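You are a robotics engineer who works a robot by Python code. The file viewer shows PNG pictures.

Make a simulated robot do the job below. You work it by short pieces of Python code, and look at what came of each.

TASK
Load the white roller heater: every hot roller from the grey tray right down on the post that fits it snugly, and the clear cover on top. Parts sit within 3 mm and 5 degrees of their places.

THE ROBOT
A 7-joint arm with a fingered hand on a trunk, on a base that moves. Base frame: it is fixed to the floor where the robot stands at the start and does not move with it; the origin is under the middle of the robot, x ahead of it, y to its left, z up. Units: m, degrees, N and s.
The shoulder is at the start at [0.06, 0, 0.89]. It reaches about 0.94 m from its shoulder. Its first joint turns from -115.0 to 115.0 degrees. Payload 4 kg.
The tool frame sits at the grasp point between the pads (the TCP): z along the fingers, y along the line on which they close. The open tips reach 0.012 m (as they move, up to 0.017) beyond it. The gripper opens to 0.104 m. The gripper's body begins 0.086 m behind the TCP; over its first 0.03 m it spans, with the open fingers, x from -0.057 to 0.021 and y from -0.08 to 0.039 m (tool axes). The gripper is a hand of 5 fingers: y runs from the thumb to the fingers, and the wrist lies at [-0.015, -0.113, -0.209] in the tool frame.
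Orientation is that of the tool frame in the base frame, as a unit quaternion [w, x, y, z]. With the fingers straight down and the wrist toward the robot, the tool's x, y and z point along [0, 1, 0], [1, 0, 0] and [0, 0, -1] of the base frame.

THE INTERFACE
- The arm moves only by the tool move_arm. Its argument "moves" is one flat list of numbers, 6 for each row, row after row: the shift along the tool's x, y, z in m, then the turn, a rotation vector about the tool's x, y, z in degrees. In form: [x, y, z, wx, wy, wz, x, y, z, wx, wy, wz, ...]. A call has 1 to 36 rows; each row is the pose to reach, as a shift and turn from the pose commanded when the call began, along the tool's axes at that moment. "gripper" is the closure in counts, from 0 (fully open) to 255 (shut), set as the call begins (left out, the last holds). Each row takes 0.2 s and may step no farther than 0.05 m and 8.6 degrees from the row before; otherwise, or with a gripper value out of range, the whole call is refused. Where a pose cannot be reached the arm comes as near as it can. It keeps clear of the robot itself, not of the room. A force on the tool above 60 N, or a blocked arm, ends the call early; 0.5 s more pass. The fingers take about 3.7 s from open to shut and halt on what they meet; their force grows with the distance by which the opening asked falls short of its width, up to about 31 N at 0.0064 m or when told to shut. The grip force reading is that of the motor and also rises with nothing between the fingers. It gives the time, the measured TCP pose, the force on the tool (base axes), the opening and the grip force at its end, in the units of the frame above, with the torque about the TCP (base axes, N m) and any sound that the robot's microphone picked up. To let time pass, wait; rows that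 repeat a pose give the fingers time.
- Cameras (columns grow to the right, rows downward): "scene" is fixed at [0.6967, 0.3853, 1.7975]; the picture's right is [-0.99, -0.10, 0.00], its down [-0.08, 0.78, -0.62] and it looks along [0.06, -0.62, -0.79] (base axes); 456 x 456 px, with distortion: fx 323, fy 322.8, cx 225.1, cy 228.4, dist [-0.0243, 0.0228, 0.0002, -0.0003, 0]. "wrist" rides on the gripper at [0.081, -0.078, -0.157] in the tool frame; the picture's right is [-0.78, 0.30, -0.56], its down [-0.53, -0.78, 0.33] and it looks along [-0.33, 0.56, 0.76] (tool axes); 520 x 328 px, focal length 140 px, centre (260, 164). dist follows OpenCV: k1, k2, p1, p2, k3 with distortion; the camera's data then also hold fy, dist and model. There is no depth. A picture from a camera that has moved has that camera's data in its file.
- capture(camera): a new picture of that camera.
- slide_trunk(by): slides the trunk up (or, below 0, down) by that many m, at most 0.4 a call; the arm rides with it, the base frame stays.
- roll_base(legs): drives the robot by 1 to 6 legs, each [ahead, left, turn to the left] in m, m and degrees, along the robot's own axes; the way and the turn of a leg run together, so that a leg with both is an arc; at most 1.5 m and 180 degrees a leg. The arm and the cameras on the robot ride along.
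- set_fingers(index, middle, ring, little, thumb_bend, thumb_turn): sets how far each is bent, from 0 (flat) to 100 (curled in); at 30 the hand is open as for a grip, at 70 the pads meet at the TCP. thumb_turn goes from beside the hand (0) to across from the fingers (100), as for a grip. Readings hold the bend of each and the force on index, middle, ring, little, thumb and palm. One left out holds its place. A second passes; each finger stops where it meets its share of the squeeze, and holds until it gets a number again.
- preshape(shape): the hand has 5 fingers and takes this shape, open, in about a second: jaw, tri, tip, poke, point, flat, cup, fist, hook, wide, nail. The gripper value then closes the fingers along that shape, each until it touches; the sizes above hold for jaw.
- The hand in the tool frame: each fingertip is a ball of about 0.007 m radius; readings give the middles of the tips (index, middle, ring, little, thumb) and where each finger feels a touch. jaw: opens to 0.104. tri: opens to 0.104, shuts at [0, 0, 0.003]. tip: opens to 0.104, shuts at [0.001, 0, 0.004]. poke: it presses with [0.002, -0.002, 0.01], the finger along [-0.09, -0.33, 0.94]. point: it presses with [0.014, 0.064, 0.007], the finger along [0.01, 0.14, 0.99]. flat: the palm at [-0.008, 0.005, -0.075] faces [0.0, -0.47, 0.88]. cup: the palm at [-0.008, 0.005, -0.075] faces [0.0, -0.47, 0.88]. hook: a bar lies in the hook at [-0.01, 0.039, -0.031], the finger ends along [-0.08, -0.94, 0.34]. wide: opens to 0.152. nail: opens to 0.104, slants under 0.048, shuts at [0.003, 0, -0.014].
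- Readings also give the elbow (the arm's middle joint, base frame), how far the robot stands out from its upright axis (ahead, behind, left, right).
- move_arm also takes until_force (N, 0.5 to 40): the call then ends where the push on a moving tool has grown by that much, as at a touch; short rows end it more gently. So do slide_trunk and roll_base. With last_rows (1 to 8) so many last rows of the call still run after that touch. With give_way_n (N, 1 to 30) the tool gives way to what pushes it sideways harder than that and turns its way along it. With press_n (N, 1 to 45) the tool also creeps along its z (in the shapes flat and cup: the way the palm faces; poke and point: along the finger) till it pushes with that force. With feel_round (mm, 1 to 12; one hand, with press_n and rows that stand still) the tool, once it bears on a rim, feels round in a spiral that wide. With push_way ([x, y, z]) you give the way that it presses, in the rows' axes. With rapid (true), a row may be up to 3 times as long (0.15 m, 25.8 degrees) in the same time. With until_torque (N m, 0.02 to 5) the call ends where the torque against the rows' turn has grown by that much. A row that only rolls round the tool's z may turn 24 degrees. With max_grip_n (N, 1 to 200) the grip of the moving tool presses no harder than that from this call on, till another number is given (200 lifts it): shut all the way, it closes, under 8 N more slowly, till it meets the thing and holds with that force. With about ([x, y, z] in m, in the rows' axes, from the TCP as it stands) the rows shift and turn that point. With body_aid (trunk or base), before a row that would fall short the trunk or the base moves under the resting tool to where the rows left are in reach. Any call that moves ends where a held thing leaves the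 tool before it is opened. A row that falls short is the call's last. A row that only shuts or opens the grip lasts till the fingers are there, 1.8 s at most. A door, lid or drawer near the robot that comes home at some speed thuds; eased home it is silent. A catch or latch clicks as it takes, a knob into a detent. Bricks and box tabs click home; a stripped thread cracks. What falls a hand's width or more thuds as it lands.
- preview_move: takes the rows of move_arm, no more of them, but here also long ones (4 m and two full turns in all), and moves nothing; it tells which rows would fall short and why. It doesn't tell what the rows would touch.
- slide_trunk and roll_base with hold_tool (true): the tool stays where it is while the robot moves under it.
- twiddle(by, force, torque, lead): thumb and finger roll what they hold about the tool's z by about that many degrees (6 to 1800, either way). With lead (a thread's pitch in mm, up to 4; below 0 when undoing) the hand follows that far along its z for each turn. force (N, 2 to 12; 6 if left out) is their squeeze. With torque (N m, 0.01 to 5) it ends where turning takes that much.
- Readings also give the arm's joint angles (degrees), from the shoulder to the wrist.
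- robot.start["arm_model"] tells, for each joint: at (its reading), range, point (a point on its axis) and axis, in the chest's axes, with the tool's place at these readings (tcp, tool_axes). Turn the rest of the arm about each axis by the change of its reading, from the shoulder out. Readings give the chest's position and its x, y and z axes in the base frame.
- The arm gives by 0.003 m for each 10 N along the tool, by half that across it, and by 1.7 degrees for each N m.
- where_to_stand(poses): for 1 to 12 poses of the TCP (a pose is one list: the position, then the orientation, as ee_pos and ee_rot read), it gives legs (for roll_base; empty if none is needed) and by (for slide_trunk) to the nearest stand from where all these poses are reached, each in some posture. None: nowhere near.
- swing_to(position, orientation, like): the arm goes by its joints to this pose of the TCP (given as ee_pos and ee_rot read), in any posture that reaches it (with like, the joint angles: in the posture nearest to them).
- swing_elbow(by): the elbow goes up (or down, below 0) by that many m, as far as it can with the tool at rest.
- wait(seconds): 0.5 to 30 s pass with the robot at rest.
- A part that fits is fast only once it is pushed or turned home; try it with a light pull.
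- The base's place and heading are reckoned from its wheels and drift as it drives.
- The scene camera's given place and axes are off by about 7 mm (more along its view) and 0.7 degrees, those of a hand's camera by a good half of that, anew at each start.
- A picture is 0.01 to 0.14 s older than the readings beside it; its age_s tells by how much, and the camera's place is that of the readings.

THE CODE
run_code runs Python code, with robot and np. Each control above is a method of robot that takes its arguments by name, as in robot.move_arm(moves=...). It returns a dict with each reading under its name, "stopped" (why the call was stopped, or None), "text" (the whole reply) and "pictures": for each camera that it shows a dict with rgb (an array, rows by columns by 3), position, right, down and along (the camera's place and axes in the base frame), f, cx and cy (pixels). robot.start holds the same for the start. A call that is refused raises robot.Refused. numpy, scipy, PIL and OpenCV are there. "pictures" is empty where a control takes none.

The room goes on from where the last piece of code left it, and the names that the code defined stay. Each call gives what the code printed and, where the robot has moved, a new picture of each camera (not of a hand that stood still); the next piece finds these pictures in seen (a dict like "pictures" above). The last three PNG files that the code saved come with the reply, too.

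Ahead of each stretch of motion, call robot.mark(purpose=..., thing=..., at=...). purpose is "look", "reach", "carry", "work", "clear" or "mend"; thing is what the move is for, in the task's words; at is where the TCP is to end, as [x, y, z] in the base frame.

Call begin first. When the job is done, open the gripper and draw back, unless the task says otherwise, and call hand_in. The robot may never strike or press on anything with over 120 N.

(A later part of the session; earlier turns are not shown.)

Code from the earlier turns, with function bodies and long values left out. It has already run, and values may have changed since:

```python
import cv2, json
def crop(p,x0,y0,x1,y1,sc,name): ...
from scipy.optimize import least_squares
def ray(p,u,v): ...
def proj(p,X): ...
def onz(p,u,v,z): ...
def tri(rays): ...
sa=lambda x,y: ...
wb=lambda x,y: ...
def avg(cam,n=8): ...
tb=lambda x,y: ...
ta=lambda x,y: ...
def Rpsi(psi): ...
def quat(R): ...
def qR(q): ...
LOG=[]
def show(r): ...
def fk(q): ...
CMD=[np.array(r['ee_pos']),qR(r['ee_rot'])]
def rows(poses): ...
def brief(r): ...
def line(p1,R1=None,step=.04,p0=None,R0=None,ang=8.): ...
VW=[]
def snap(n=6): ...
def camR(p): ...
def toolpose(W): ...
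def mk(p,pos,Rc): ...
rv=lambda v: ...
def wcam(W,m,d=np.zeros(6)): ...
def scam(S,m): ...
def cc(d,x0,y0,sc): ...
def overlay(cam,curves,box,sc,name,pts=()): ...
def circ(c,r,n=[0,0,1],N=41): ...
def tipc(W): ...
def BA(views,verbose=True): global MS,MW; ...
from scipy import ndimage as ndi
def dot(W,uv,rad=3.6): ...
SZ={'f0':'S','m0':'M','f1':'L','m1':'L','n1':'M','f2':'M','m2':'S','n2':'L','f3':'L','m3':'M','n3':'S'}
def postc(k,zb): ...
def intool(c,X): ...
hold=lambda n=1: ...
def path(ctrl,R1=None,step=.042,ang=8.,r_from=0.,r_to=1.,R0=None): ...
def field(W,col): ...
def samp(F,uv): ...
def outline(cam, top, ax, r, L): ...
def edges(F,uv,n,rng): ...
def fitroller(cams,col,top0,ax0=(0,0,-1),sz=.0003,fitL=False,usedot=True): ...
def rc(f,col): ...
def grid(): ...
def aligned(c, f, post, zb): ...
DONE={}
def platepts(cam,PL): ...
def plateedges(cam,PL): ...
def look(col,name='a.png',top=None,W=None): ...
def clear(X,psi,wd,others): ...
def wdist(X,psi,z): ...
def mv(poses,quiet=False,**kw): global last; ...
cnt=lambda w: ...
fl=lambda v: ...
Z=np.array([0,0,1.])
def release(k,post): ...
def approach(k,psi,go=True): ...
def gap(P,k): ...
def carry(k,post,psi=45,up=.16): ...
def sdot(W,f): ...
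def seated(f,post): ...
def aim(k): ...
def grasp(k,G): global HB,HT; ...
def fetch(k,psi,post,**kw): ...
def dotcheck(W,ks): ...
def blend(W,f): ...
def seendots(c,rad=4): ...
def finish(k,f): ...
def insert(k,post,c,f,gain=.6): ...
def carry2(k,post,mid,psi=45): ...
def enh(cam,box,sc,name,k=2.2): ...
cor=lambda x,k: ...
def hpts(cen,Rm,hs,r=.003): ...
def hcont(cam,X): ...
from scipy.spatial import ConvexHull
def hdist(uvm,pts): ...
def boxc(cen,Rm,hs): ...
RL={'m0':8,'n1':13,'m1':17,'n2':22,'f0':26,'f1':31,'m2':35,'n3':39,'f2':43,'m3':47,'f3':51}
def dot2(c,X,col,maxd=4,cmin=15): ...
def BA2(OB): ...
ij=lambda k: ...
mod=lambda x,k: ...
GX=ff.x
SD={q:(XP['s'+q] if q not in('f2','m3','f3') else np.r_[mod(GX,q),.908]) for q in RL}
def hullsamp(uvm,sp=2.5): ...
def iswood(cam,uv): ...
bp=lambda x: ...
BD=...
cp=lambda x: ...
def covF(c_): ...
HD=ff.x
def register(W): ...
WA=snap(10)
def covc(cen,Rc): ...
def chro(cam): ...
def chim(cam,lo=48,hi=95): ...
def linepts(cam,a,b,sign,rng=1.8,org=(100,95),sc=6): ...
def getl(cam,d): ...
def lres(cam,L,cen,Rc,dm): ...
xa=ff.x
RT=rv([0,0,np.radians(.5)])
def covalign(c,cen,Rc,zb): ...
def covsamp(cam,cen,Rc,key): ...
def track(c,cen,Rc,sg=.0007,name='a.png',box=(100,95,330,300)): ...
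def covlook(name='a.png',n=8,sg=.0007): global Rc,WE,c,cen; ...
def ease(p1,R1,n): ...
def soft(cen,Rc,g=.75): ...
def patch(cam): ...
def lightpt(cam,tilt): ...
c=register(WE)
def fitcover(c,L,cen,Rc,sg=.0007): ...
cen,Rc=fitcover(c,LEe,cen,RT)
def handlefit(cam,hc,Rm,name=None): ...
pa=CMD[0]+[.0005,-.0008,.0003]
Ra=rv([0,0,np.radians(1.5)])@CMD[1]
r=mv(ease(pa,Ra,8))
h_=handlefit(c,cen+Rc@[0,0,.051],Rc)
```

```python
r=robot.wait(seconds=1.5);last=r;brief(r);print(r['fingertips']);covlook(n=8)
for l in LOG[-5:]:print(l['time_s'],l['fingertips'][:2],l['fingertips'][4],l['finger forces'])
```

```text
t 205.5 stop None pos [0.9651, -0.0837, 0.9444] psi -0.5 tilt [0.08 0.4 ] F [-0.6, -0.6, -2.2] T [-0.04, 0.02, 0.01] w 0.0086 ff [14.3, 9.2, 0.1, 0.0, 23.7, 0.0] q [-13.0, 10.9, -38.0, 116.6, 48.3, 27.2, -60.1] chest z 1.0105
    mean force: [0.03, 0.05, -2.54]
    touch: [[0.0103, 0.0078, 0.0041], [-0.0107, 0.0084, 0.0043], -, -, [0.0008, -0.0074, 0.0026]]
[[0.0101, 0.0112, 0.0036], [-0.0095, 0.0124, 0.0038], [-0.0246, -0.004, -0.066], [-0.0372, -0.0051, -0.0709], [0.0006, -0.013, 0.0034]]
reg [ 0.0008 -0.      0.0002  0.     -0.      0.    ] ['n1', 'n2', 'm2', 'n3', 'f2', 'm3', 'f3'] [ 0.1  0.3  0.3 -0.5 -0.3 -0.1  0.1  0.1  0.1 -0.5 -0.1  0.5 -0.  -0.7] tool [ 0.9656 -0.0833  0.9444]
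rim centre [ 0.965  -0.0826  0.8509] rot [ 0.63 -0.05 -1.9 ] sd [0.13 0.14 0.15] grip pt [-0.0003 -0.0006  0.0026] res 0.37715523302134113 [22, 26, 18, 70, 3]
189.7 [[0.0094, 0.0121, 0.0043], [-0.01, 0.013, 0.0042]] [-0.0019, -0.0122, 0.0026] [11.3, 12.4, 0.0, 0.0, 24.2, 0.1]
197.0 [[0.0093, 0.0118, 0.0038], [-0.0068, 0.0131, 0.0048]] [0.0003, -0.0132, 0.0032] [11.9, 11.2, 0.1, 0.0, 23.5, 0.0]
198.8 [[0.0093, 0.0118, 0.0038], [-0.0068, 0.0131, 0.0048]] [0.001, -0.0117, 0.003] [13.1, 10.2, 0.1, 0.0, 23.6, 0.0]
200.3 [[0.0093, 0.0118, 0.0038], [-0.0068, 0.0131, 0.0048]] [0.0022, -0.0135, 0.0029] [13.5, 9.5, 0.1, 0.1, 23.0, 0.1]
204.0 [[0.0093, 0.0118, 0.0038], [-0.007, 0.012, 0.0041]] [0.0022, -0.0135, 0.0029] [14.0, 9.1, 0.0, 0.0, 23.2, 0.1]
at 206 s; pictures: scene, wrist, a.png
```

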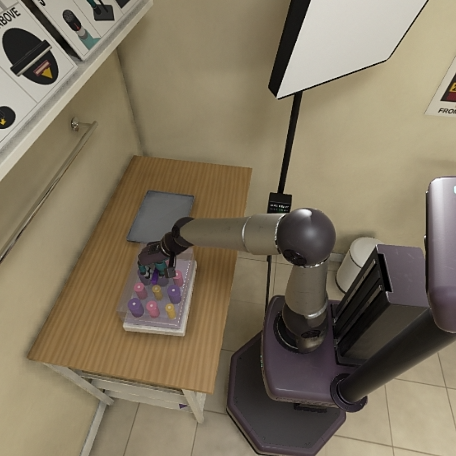

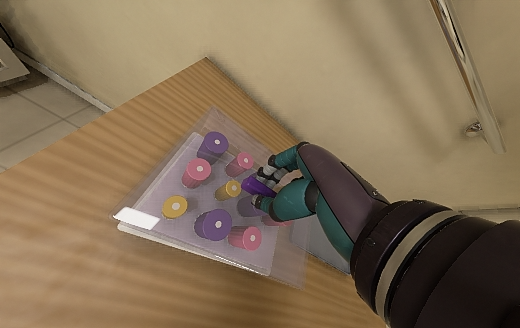

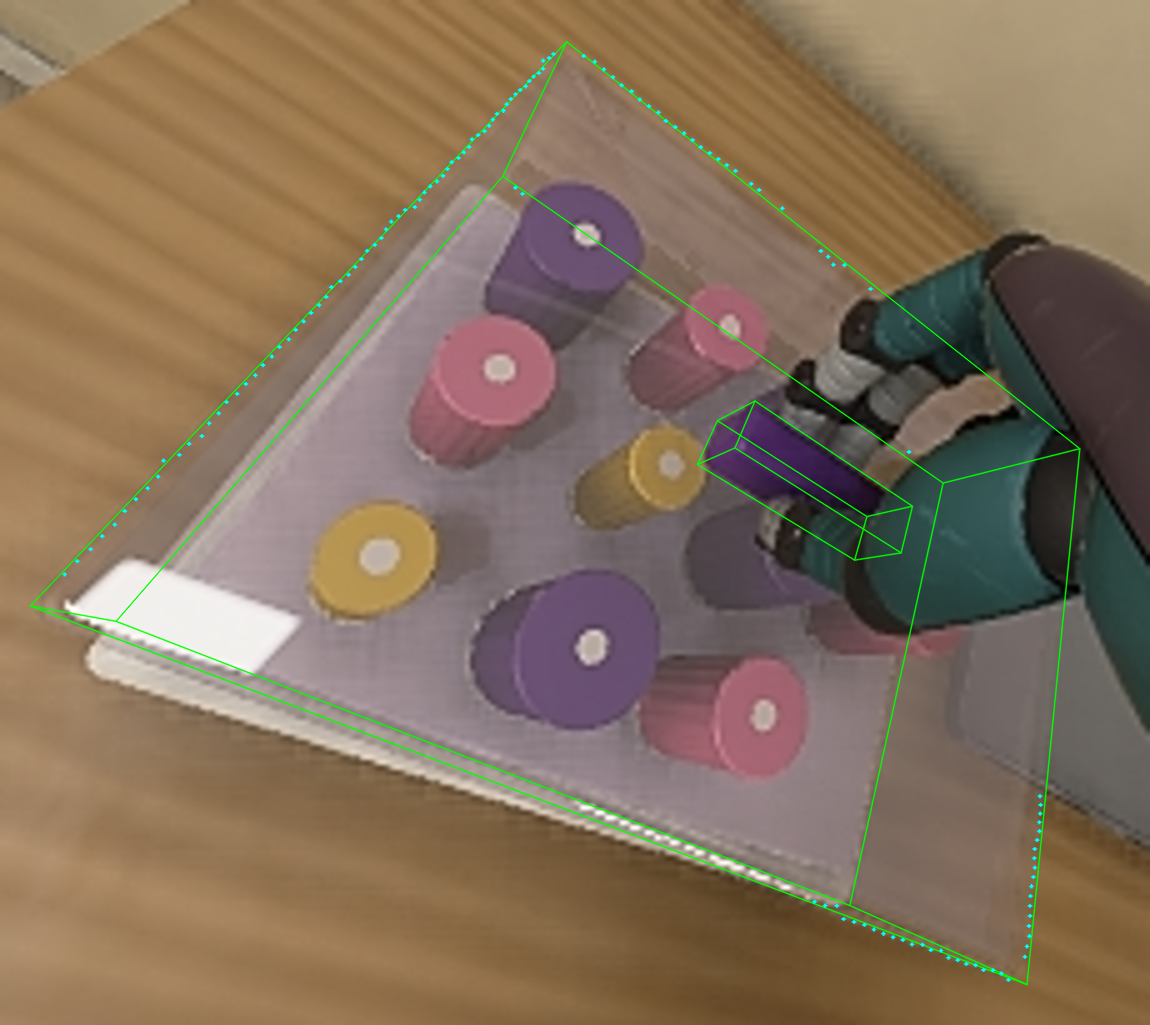

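```python
def patch(cam):
    g=cv2.resize(cam['flt'][175:250,105:185].min(2),None,fx=8,fy=8,interpolation=cv2.INTER_LINEAR);m=ndi.binary_opening(g>(g.max()*.95+150)/2,iterations=6)
    cs=max(cv2.findContours(m.astype(np.uint8),cv2.RETR_EXTERNAL,cv2.CHAIN_APPROX_NONE)[0],key=len)[:,0].astype(float);i=cs[:,0].argmax();n=len(cs)
    ls=[cv2.fitLine(cs[np.arange(i+a,i+b)%n].astype(np.float32),cv2.DIST_L2,0,.01,.01).ravel() for a,b in((10,90),(-34,-8))]
    t=np.linalg.solve(np.c_[ls[0][:2],-ls[1][:2]],ls[1][2:]-ls[0][2:]);return (ls[0][2:]+t[0]*ls[0][:2]+.5)/8+[105,175]
R0_=CMD[1].copy();p1=CMD[0]+[-.006,0,0];P=ease(p1,R0_,5);arm=np.array([0,0,.094])
for u in (1-np.cos(np.pi*np.arange(1,6)/5))/2:
    dR=rv([0,np.radians(-3)*u,0]);P.append((p1-arm-.002*u*Z+dR@arm,dR@R0_))
print(robot.preview_move(moves=rows(P))['text'].split('\n')[0])
r=mv(P);covlook(n=8)
SE=scam(avg('scene',12),MS);enh(SE,(112,235,205,340),9,'c.png',1.5)
```

```text
every row is in reach
t 208.0 stop None pos [0.9534, -0.0831, 0.9426] psi -0.0 tilt [3.08 0.65] F [-0.4, -1.1, -0.6] T [0.01, 0.08, -0.02] w 0.0086 ff [12.9, 11.0, 0.0, 0.0, 25.5, 0.0] q [-10.3, 8.3, -35.8, 120.7, 56.0, 24.4, -69.6] chest z 1.0106
    touch: [[0.0081, 0.0087, 0.0039], [-0.0069, 0.0074, 0.0041], -, -, [0.0015, -0.0079, 0.0043]]
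    joints allow a turn about the tool's z of: [10.0, -200.0]
reg [ 0.0011 -0.0009  0.0001 -0.     -0.      0.    ] ['n1', 'n2', 'n3', 'f2', 'm3', 'f3'] [-0.1 -0.3 -0.1  0.3  0.5  0.   0.1 -0.5 -0.   0.3  0.5 -0.5] tool [ 0.9548 -0.0833  0.9422]
rim centre [ 0.958  -0.0847  0.849 ] rot [-0.87 -2.17 -2.28] sd [0.12 0.13 0.14] grip pt [ 0.0001 -0.0003  0.0022] res 0.2953240563554919 [30, 38, 18, 70]
at 208 s; pictures: scene, wrist, a.png, c.png
```

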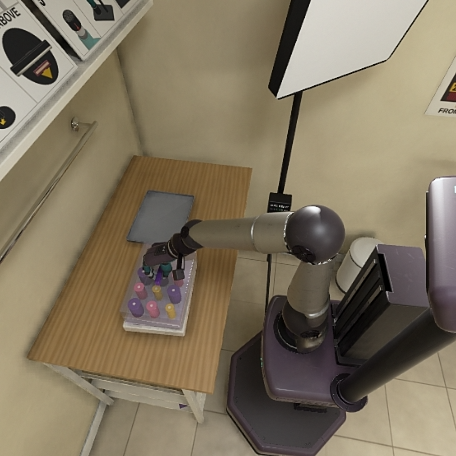

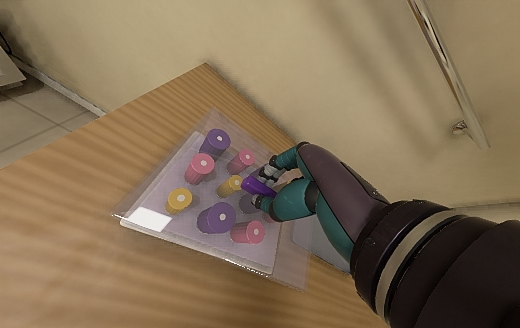

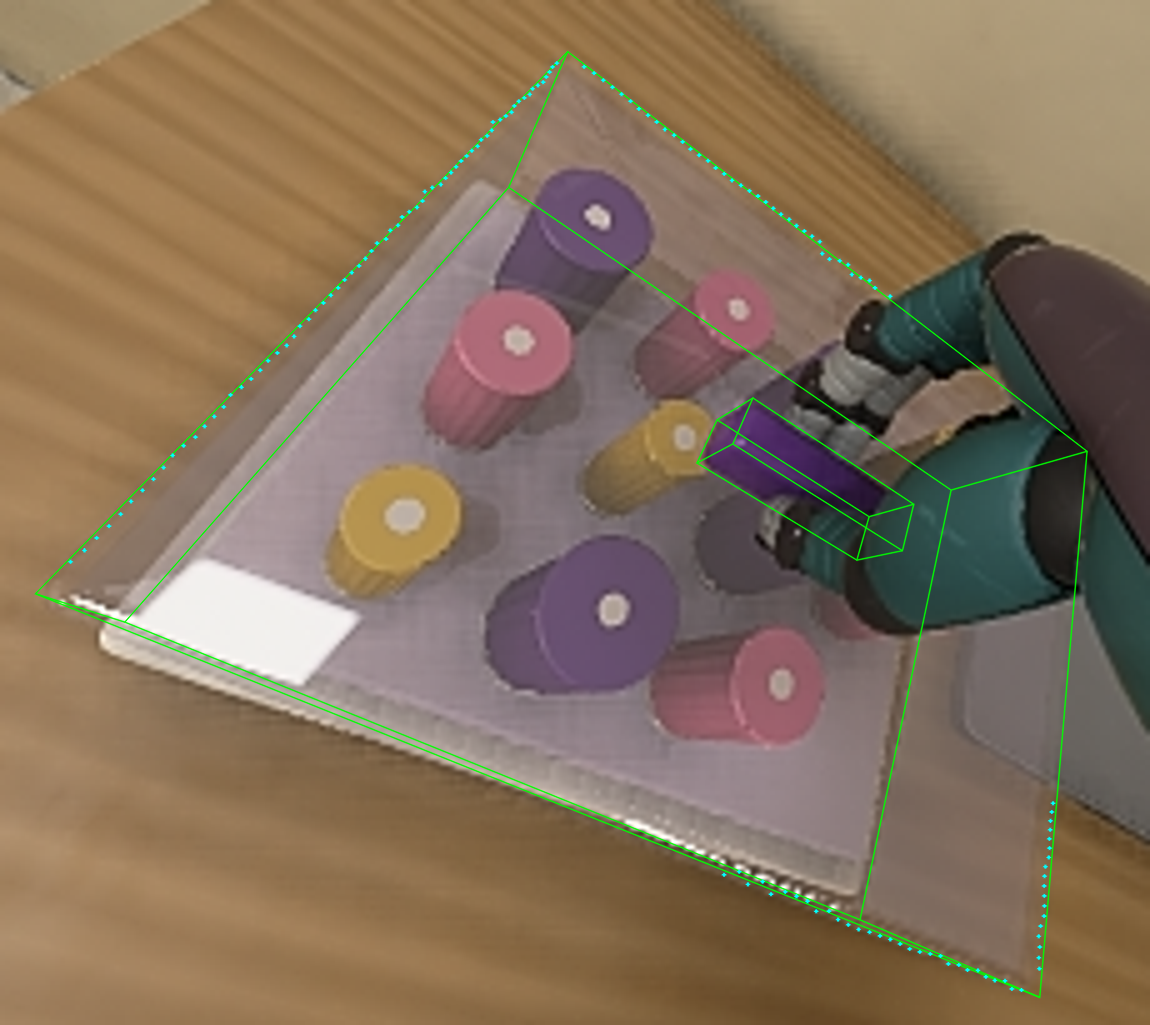

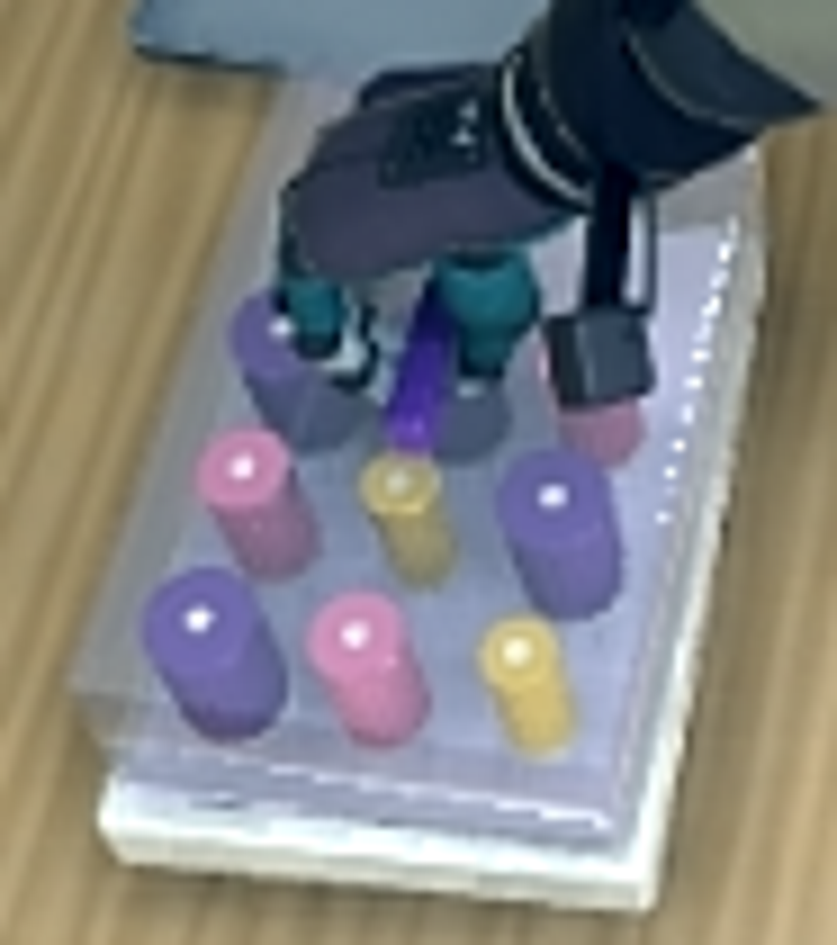

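```python
Ra=rv([np.radians(-1.8),0,0])@CMD[1];p1=CMD[0]+[0.001,.0027,0]
P=ease(p1,Ra,3)+[(p1+[.0068*u,0,0],rv([0,0,np.radians(1.5)*u])@Ra) for u in (1-np.cos(np.pi*np.arange(1,9)/8))/2]
print(robot.preview_move(moves=rows(P))['text'].split('\n')[0])
r=mv(P);covlook(n=8)
SE=scam(avg('scene',12),MS);enh(SE,(112,235,205,340),9,'c.png',1.5)
```

```text
every row is in reach
t 210.7 stop None pos [0.9607, -0.0803, 0.9417] psi 1.5 tilt [ 3.17 -1.17] F [-0.2, -0.6, -3.1] T [0.01, 0.02, -0.01] w 0.0091 ff [12.4, 9.5, 0.1, 0.1, 22.7, 0.0] q [-11.0, 9.0, -35.1, 119.8, 54.9, 23.5, -69.6] chest z 1.0105
    touch: [[0.007, 0.0084, 0.0041], [-0.0088, 0.0084, 0.0034], -, -, [-0.0002, -0.0086, 0.0029]]
    joints allow a turn about the tool's z of: [10.0, -190.0]
reg [ 0.0001  0.      0.     -0.     -0.      0.0001] ['n1', 'n2', 'n3', 'f2', 'm3', 'f3'] [ 0.3 -0.4 -0.2 -0.1  0.1  0.4 -0.1 -0.4 -0.1  0.5  0.  -0.6] tool [ 0.9618 -0.0801  0.9418]
rim centre [ 0.965  -0.0835  0.8481] rot [-1.38 -2.29  0.39] sd [0.11 0.11 0.14] grip pt [-0.0011 -0.0006  0.0028] res 0.20097211330822204 [19, 38, 14, 69]
at 211 s; pictures: scene, wrist, a.png, c.png
```

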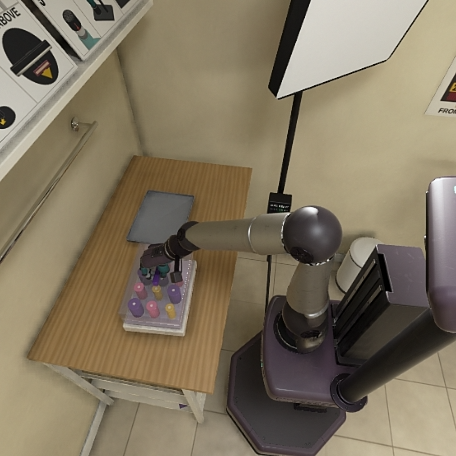

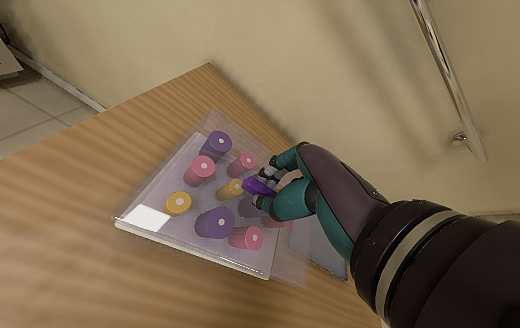

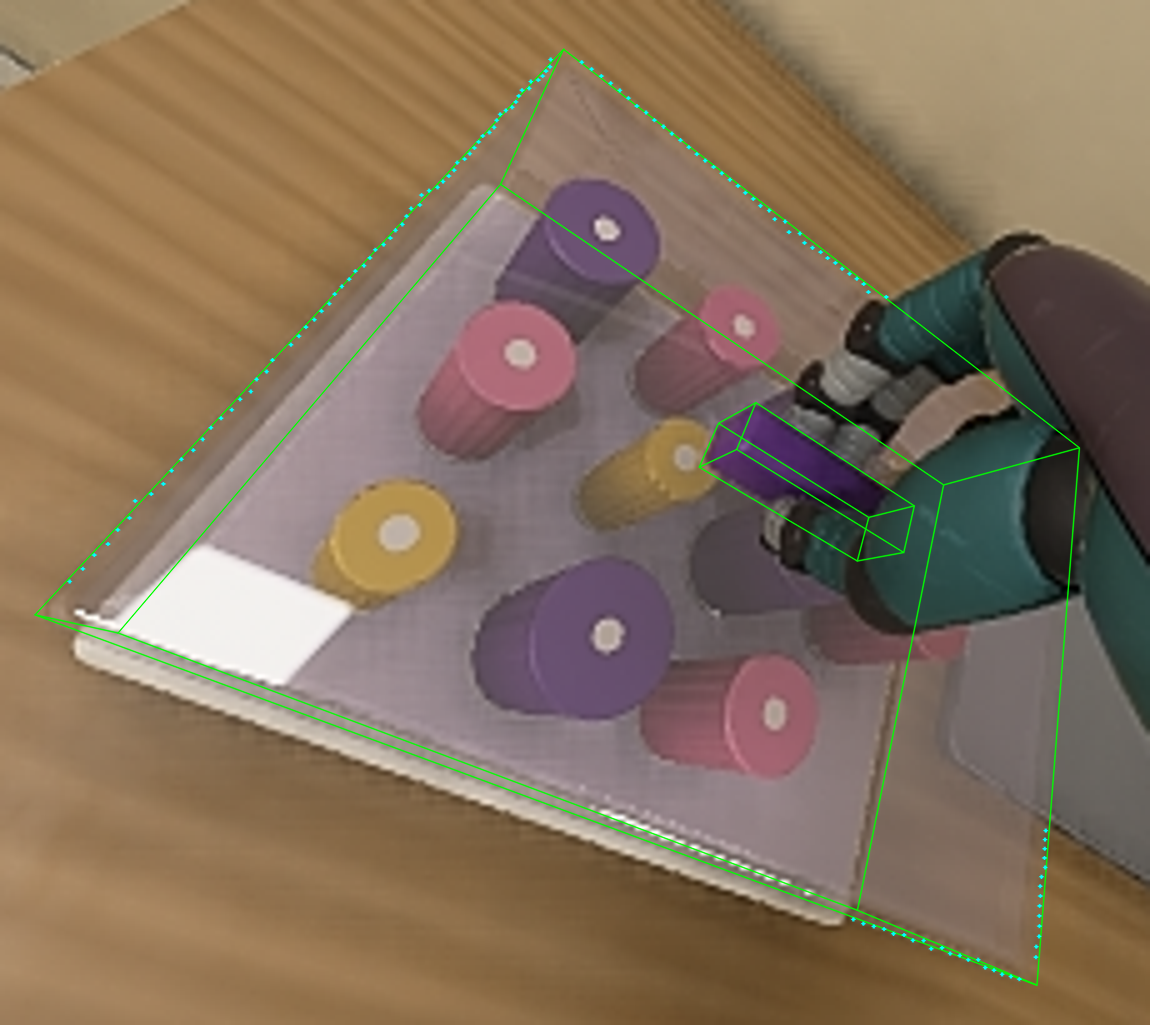

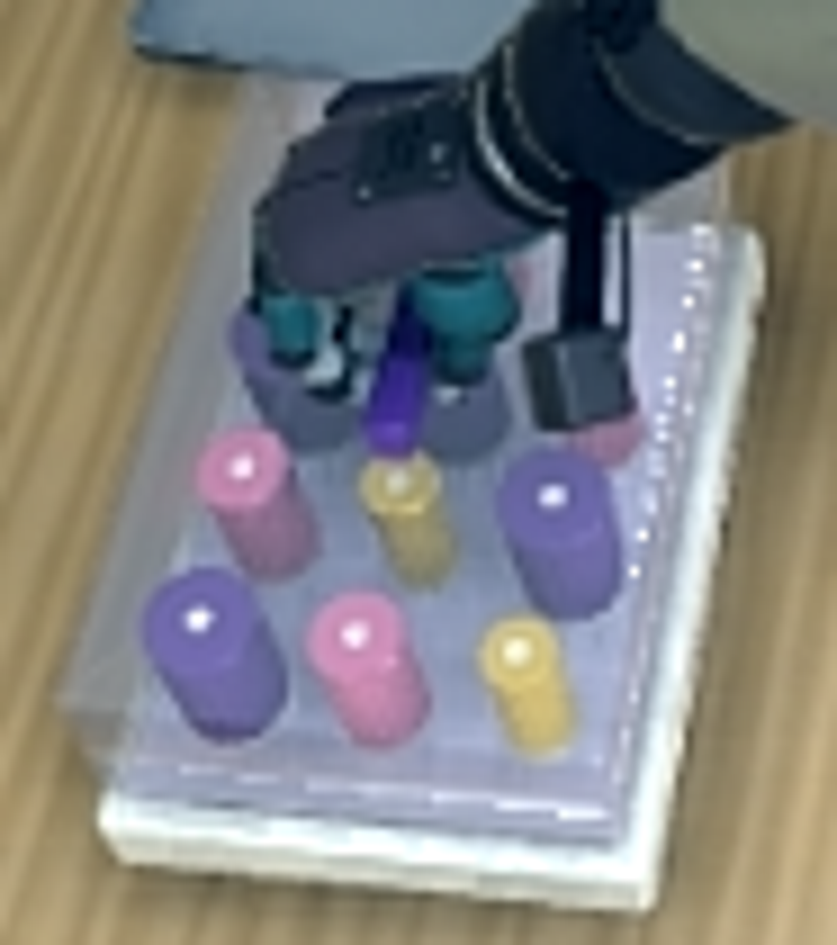

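```python
robot.mark(purpose='carry',thing='clear cover',at=[0.966,-0.082,0.933])
p0=CMD[0].copy();R0_=CMD[1].copy();arm=c['tool'][0]-(cen+Rc@[0,0,-.04]);P=[]
for a,b,dz in [(.35,0,0),(.7,.1,0),(1,.3,0),(1,.65,0),(1,1,0),(1,1,.002),(1,1,.004),(1,1,.006),(1,1,.008)]:
    dR=rv(np.radians([1.4*a,2.35*b,0]));P.append((p0-arm+dR@arm+[.0002*b,.0003*a,-.003*a-.0035*b-dz],dR@R0_))
r=mv(P,until_force=7);covlook(n=12)
SE=scam(avg('scene',12),MS);enh(SE,(112,235,205,340),9,'c.png',1.5)
```

```text
t 213.1 stop stopped in row 9: the force on the tool changed by as much as was asked; the commanded pose now lies on the row's line, as far along as the tool got pos [0.9654, -0.083, 0.9342] psi 1.3 tilt [0.97 0.34] F [-0.7, -0.2, -0.2] T [0.02, 0.02, -0.03] w 0.0083 ff [12.4, 10.5, 0.1, 0.0, 24.4, 0.0] q [-10.1, 11.8, -35.3, 117.7, 54.4, 26.4, -67.9] chest z 1.0104
    touch: [[0.0083, 0.0076, 0.0039], [-0.0083, 0.0071, 0.0042], -, -, [0.0003, -0.0083, 0.003]]
    joints allow a turn about the tool's z of: [10.0, -190.0]
    stopped in row 9: the force on the tool changed by as much as was asked; the commanded pose now lies on the row's line, as far along as the tool got
reg [ 0.     -0.      0.0002  0.     -0.     -0.    ] ['n1', 'n2', 'n3', 'f2', 'm3', 'f3'] [-0.2  0.   0.4  0.2 -0.1 -0.1  0.2 -0.3  0.1  0.4  0.2 -0.8] tool [ 0.9658 -0.0821  0.9342]
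rim centre [ 0.9654 -0.0833  0.8402] rot [-0.2  -0.21  0.36] sd [0.11 0.11 0.13] grip pt [-0.0008 -0.0008  0.003 ] res 0.18557432436634116 [18, 38, 15, 69]
at 213 s; pictures: scene, wrist, a.png, c.png
```

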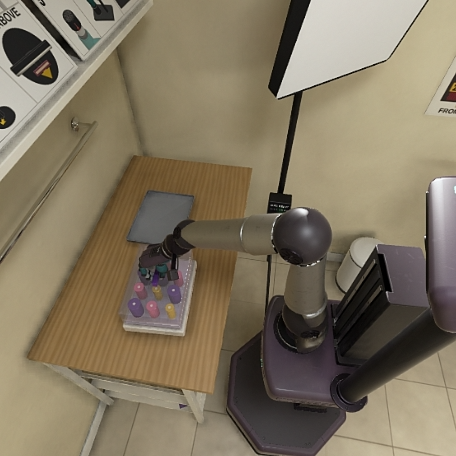

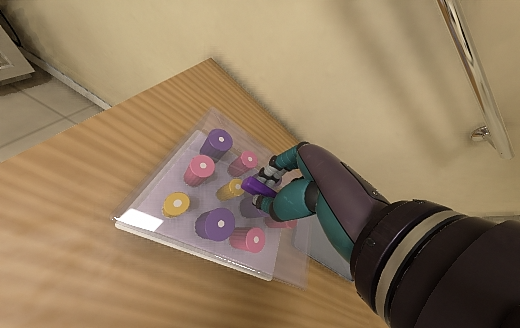

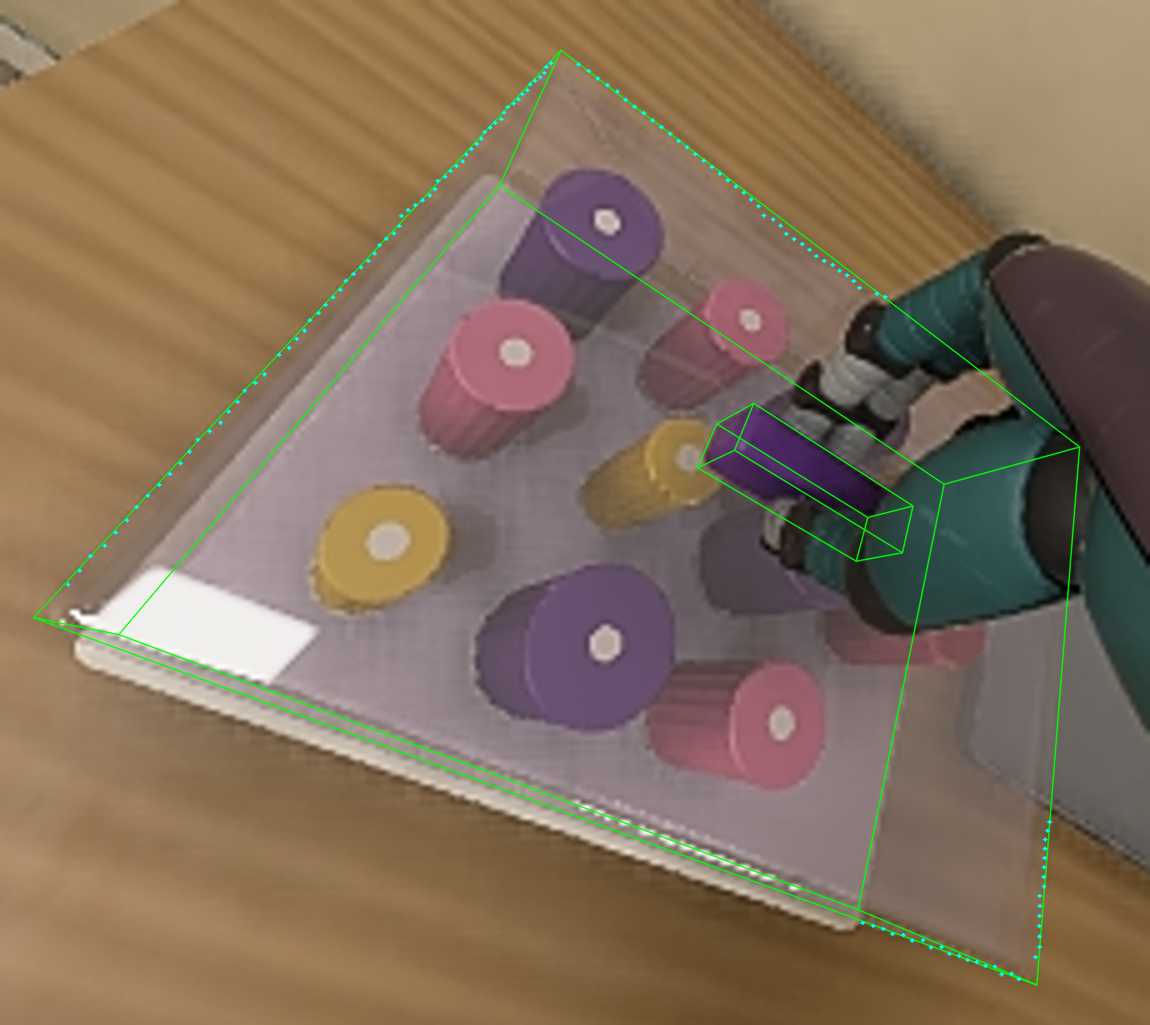

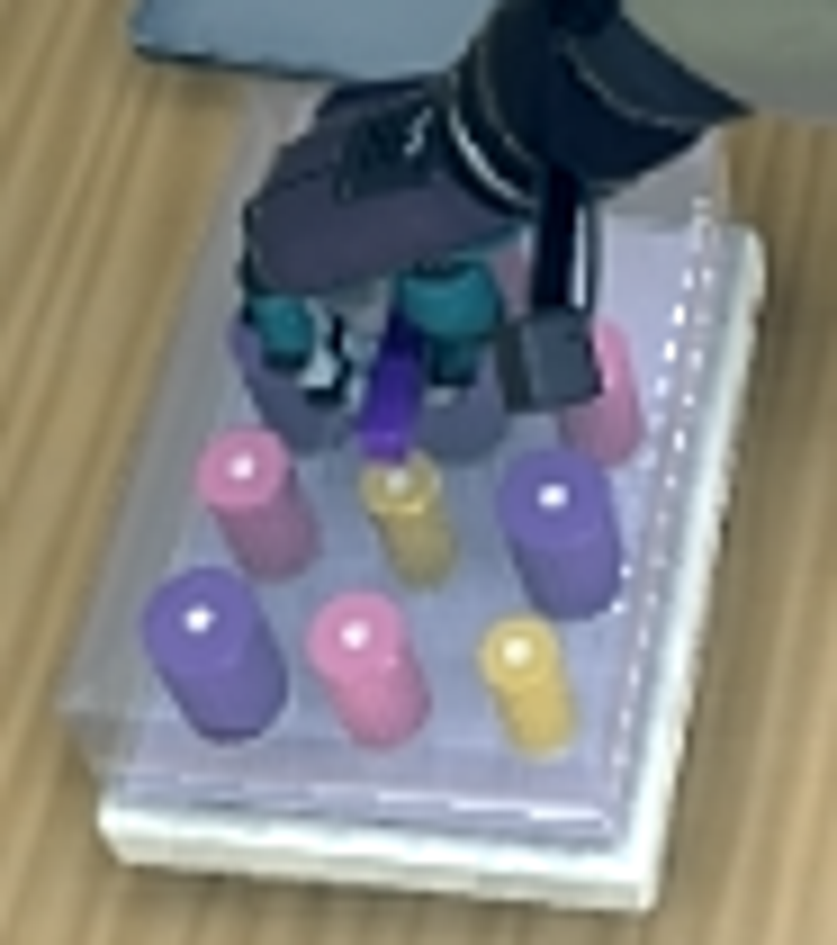

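```python
CMD[0]=c['tool'][0].copy();end=CMD[0]+[-.03,-.09,.13]
robot.mark(purpose='clear',thing='clear cover',at=fl(end))
r=mv(hold(1),gripper=cnt(.03));assert r['grip_width']>.024
p0=CMD[0];P=path([p0,p0+.08*Z,end]);t=robot.preview_move(moves=rows(P))['text'].split('\n')[0];print(t);assert 'every row' in t
r=mv(P,gripper=0)
WF=snap(12);c=register(WF);SF=scam(avg('scene',12),MS)
overlay(c,covc(np.r_[BD[:2],.88],RT),(60,50,300,250),6,'a.png');crop(SF,100,180,230,345,7,'c.png')
for q in SD:
    rs=[]
    for i,V in enumerate(VW):
        if i>=RL[q]:
            u=dot2(V['cam'],SD[q],DONE[q][0],4,10)
            if u is not None:rs.append(ray(V['cam'],*u))
    X,e=tri(rs);print(q,DONE[q],SZ[q],len(rs),X,(X[:2]-mod(GX,q)),max(e),e[-1])
```

```text
t 214.7 stop None pos [0.9656, -0.0827, 0.9343] psi 1.5 tilt [0.97 0.34] F [-0.7, 0.9, 3.4] T [0.03, 0.1, -0.02] w 0.0314 ff [0.1, 0.1, 0.0, 0.0, 2.9, 0.1] q [-10.1, 11.9, -35.2, 117.7, 54.4, 26.5, -67.9] chest z 1.0106
    mean force: [-0.39, -0.06, 1.25]
    touch: [-, -, -, -, [0.0044, -0.0268, 0.0122]]
    joints allow a turn about the tool's z of: [10.0, -190.0]
every row is in reach
t 216.6 stop None pos [0.938, -0.1722, 1.0644] psi 1.5 tilt [1.13 0.18] F [-0.3, -0.5, -1.1] T [0.0, -0.03, -0.01] w 0.0964 ff [0.0, 0.0, 0.1, 0.1, 0.0, 0.0] q [-5.7, 4.2, -45.3, 101.7, 35.7, 49.8, -57.2] chest z 1.0105
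    joints allow a turn about the tool's z of: [170.0, -110.0]
reg [ 0.0003 -0.0004  0.     -0.0001 -0.0001 -0.    ] ['m0', 'n1', 'm1', 'n2', 'f0', 'f1', 'n3', 'f2', 'm3', 'f3'] [ 0.2  0.  -0.1  0.4  0.2 -4.8 -0.1  0.3 -0.2  0.2 -0.2 -0.1  0.4  0.1  0.2 -0.2  0.   0.4  0.4 -0.5] tool [ 0.9373 -0.1722  1.0637]
m0 K3 M 21 [ 0.9655 -0.1666  0.9079] [-0.0002 -0.    ] 0.0004 0.0001
n1 K2 M 32 [ 0.9117 -0.1108  0.9079] [0.0004 0.0003] 0.0003 0.0002
m1 P2 L 15 [ 0.9649 -0.1108  0.9079] [-0.0004 -0.0001] 0.0019 0.0019
n2 P0 L 31 [ 0.9108 -0.0552  0.908 ] [-0.0001 -0.    ] 0.0002 0.0001
f0 Y2 S 11 [ 1.0204 -0.1665  0.9081] [ 0.0006 -0.0002] 0.0002 0.0001
f1 P3 L 7 [ 1.0194 -0.1099  0.9078] [-0.      0.0005] 0.0001 0.0
m2 Y1 S 16 [ 0.9645 -0.055   0.908 ] [-0.0005 -0.0001] 0.0003 0.0001
n3 Y0 S 23 [0.9107 0.0009 0.908 ] [0.0002 0.0002] 0.0001 0.0001
f2 K1 M 18 [ 1.0181 -0.0546  0.9085] [-0.0009 -0.    ] 0.0002 0.0002
m3 K0 M 19 [0.9649 0.0011 0.9083] [0.0003 0.0001] 0.0002 0.0001
f3 P1 L 17 [1.0175 0.0012 0.9086] [-0.0012 -0.0002] 0.0003 0.0001
at 217 s; pictures: scene, wrist, a.png, c.png
```

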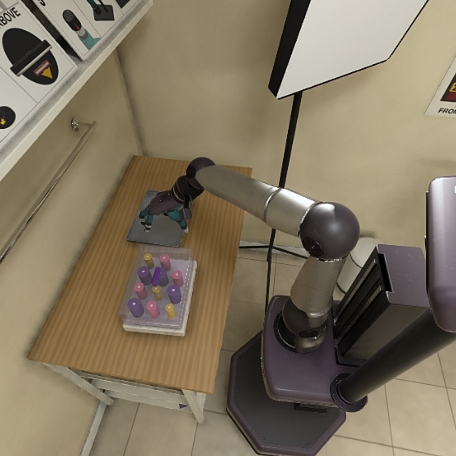

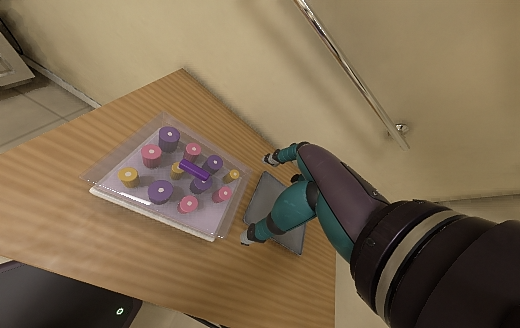

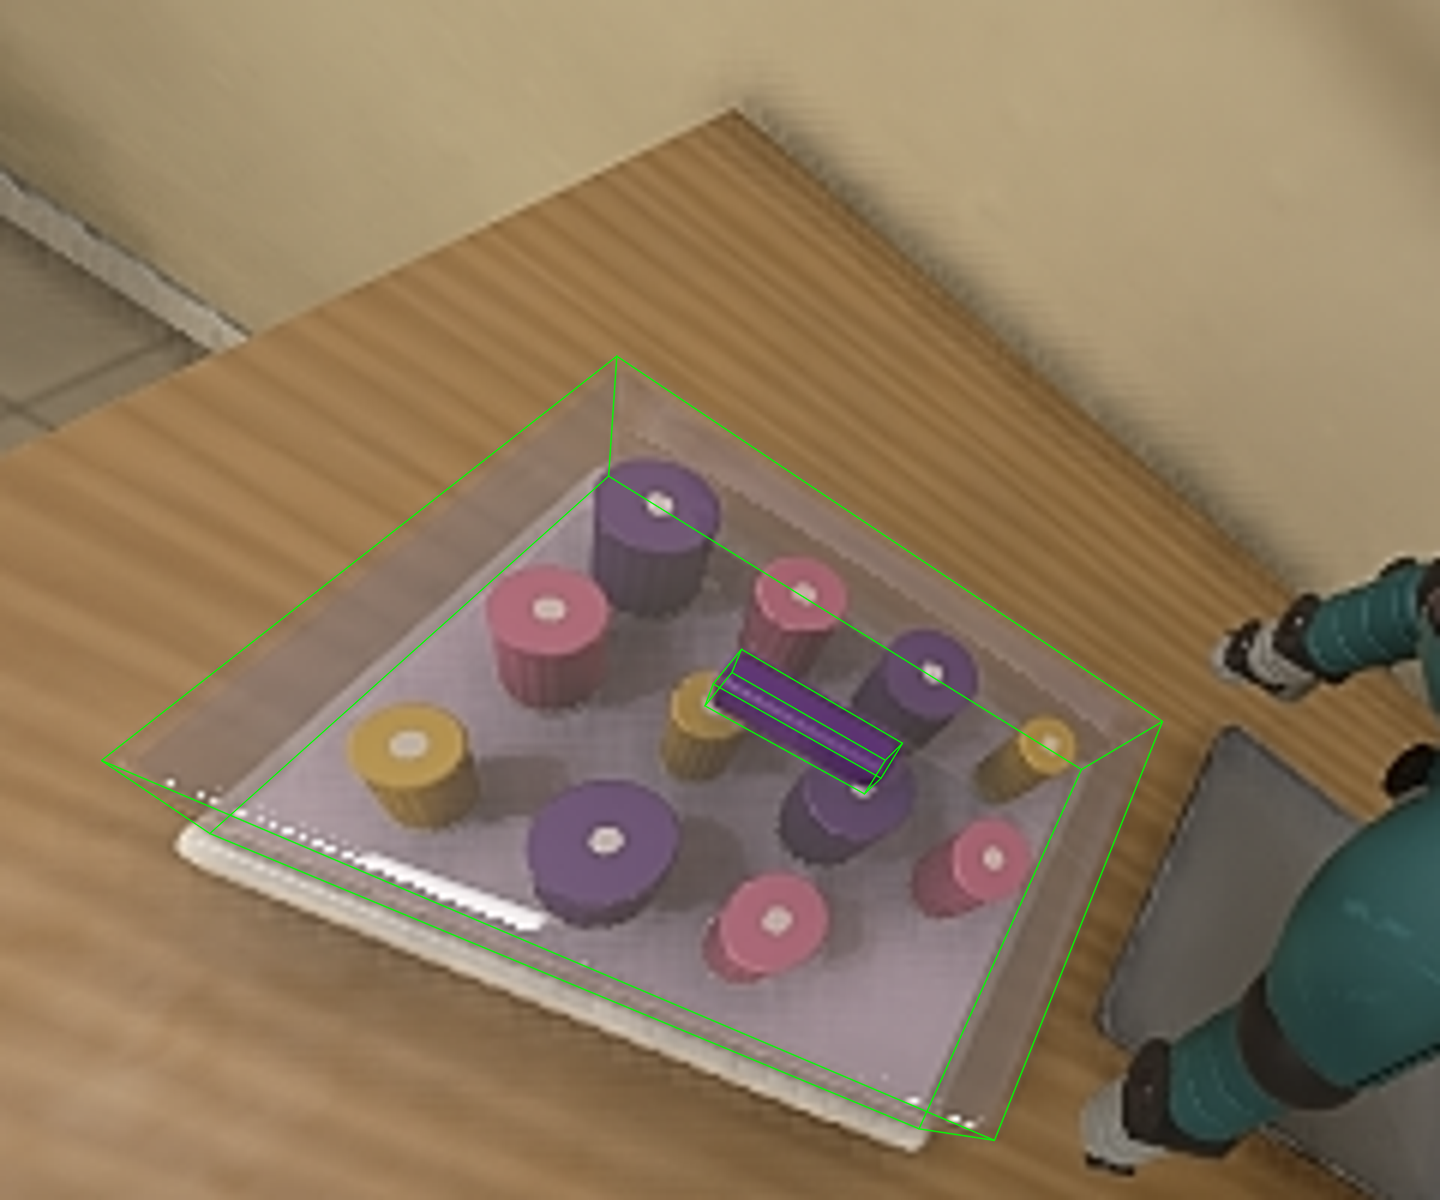

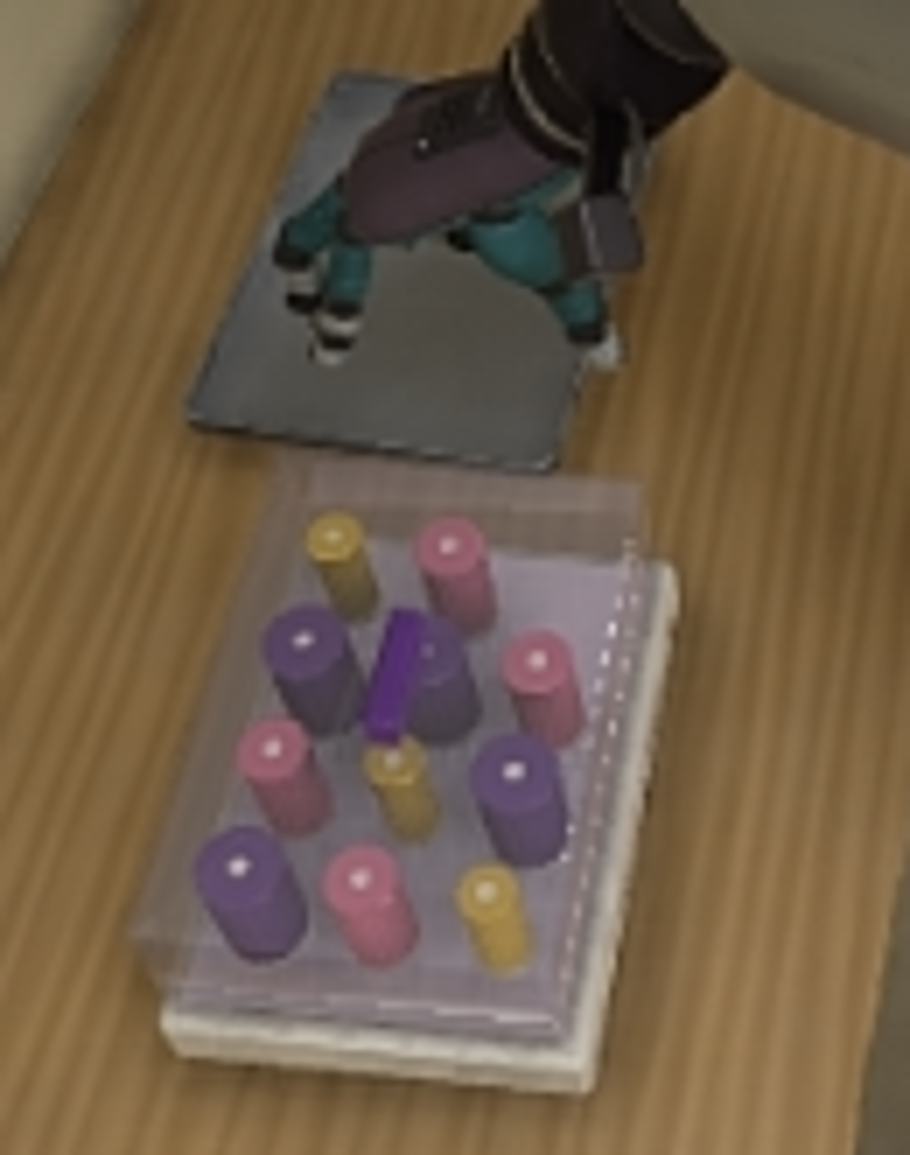

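Request:
hand_in()

```text
Handed in.
```

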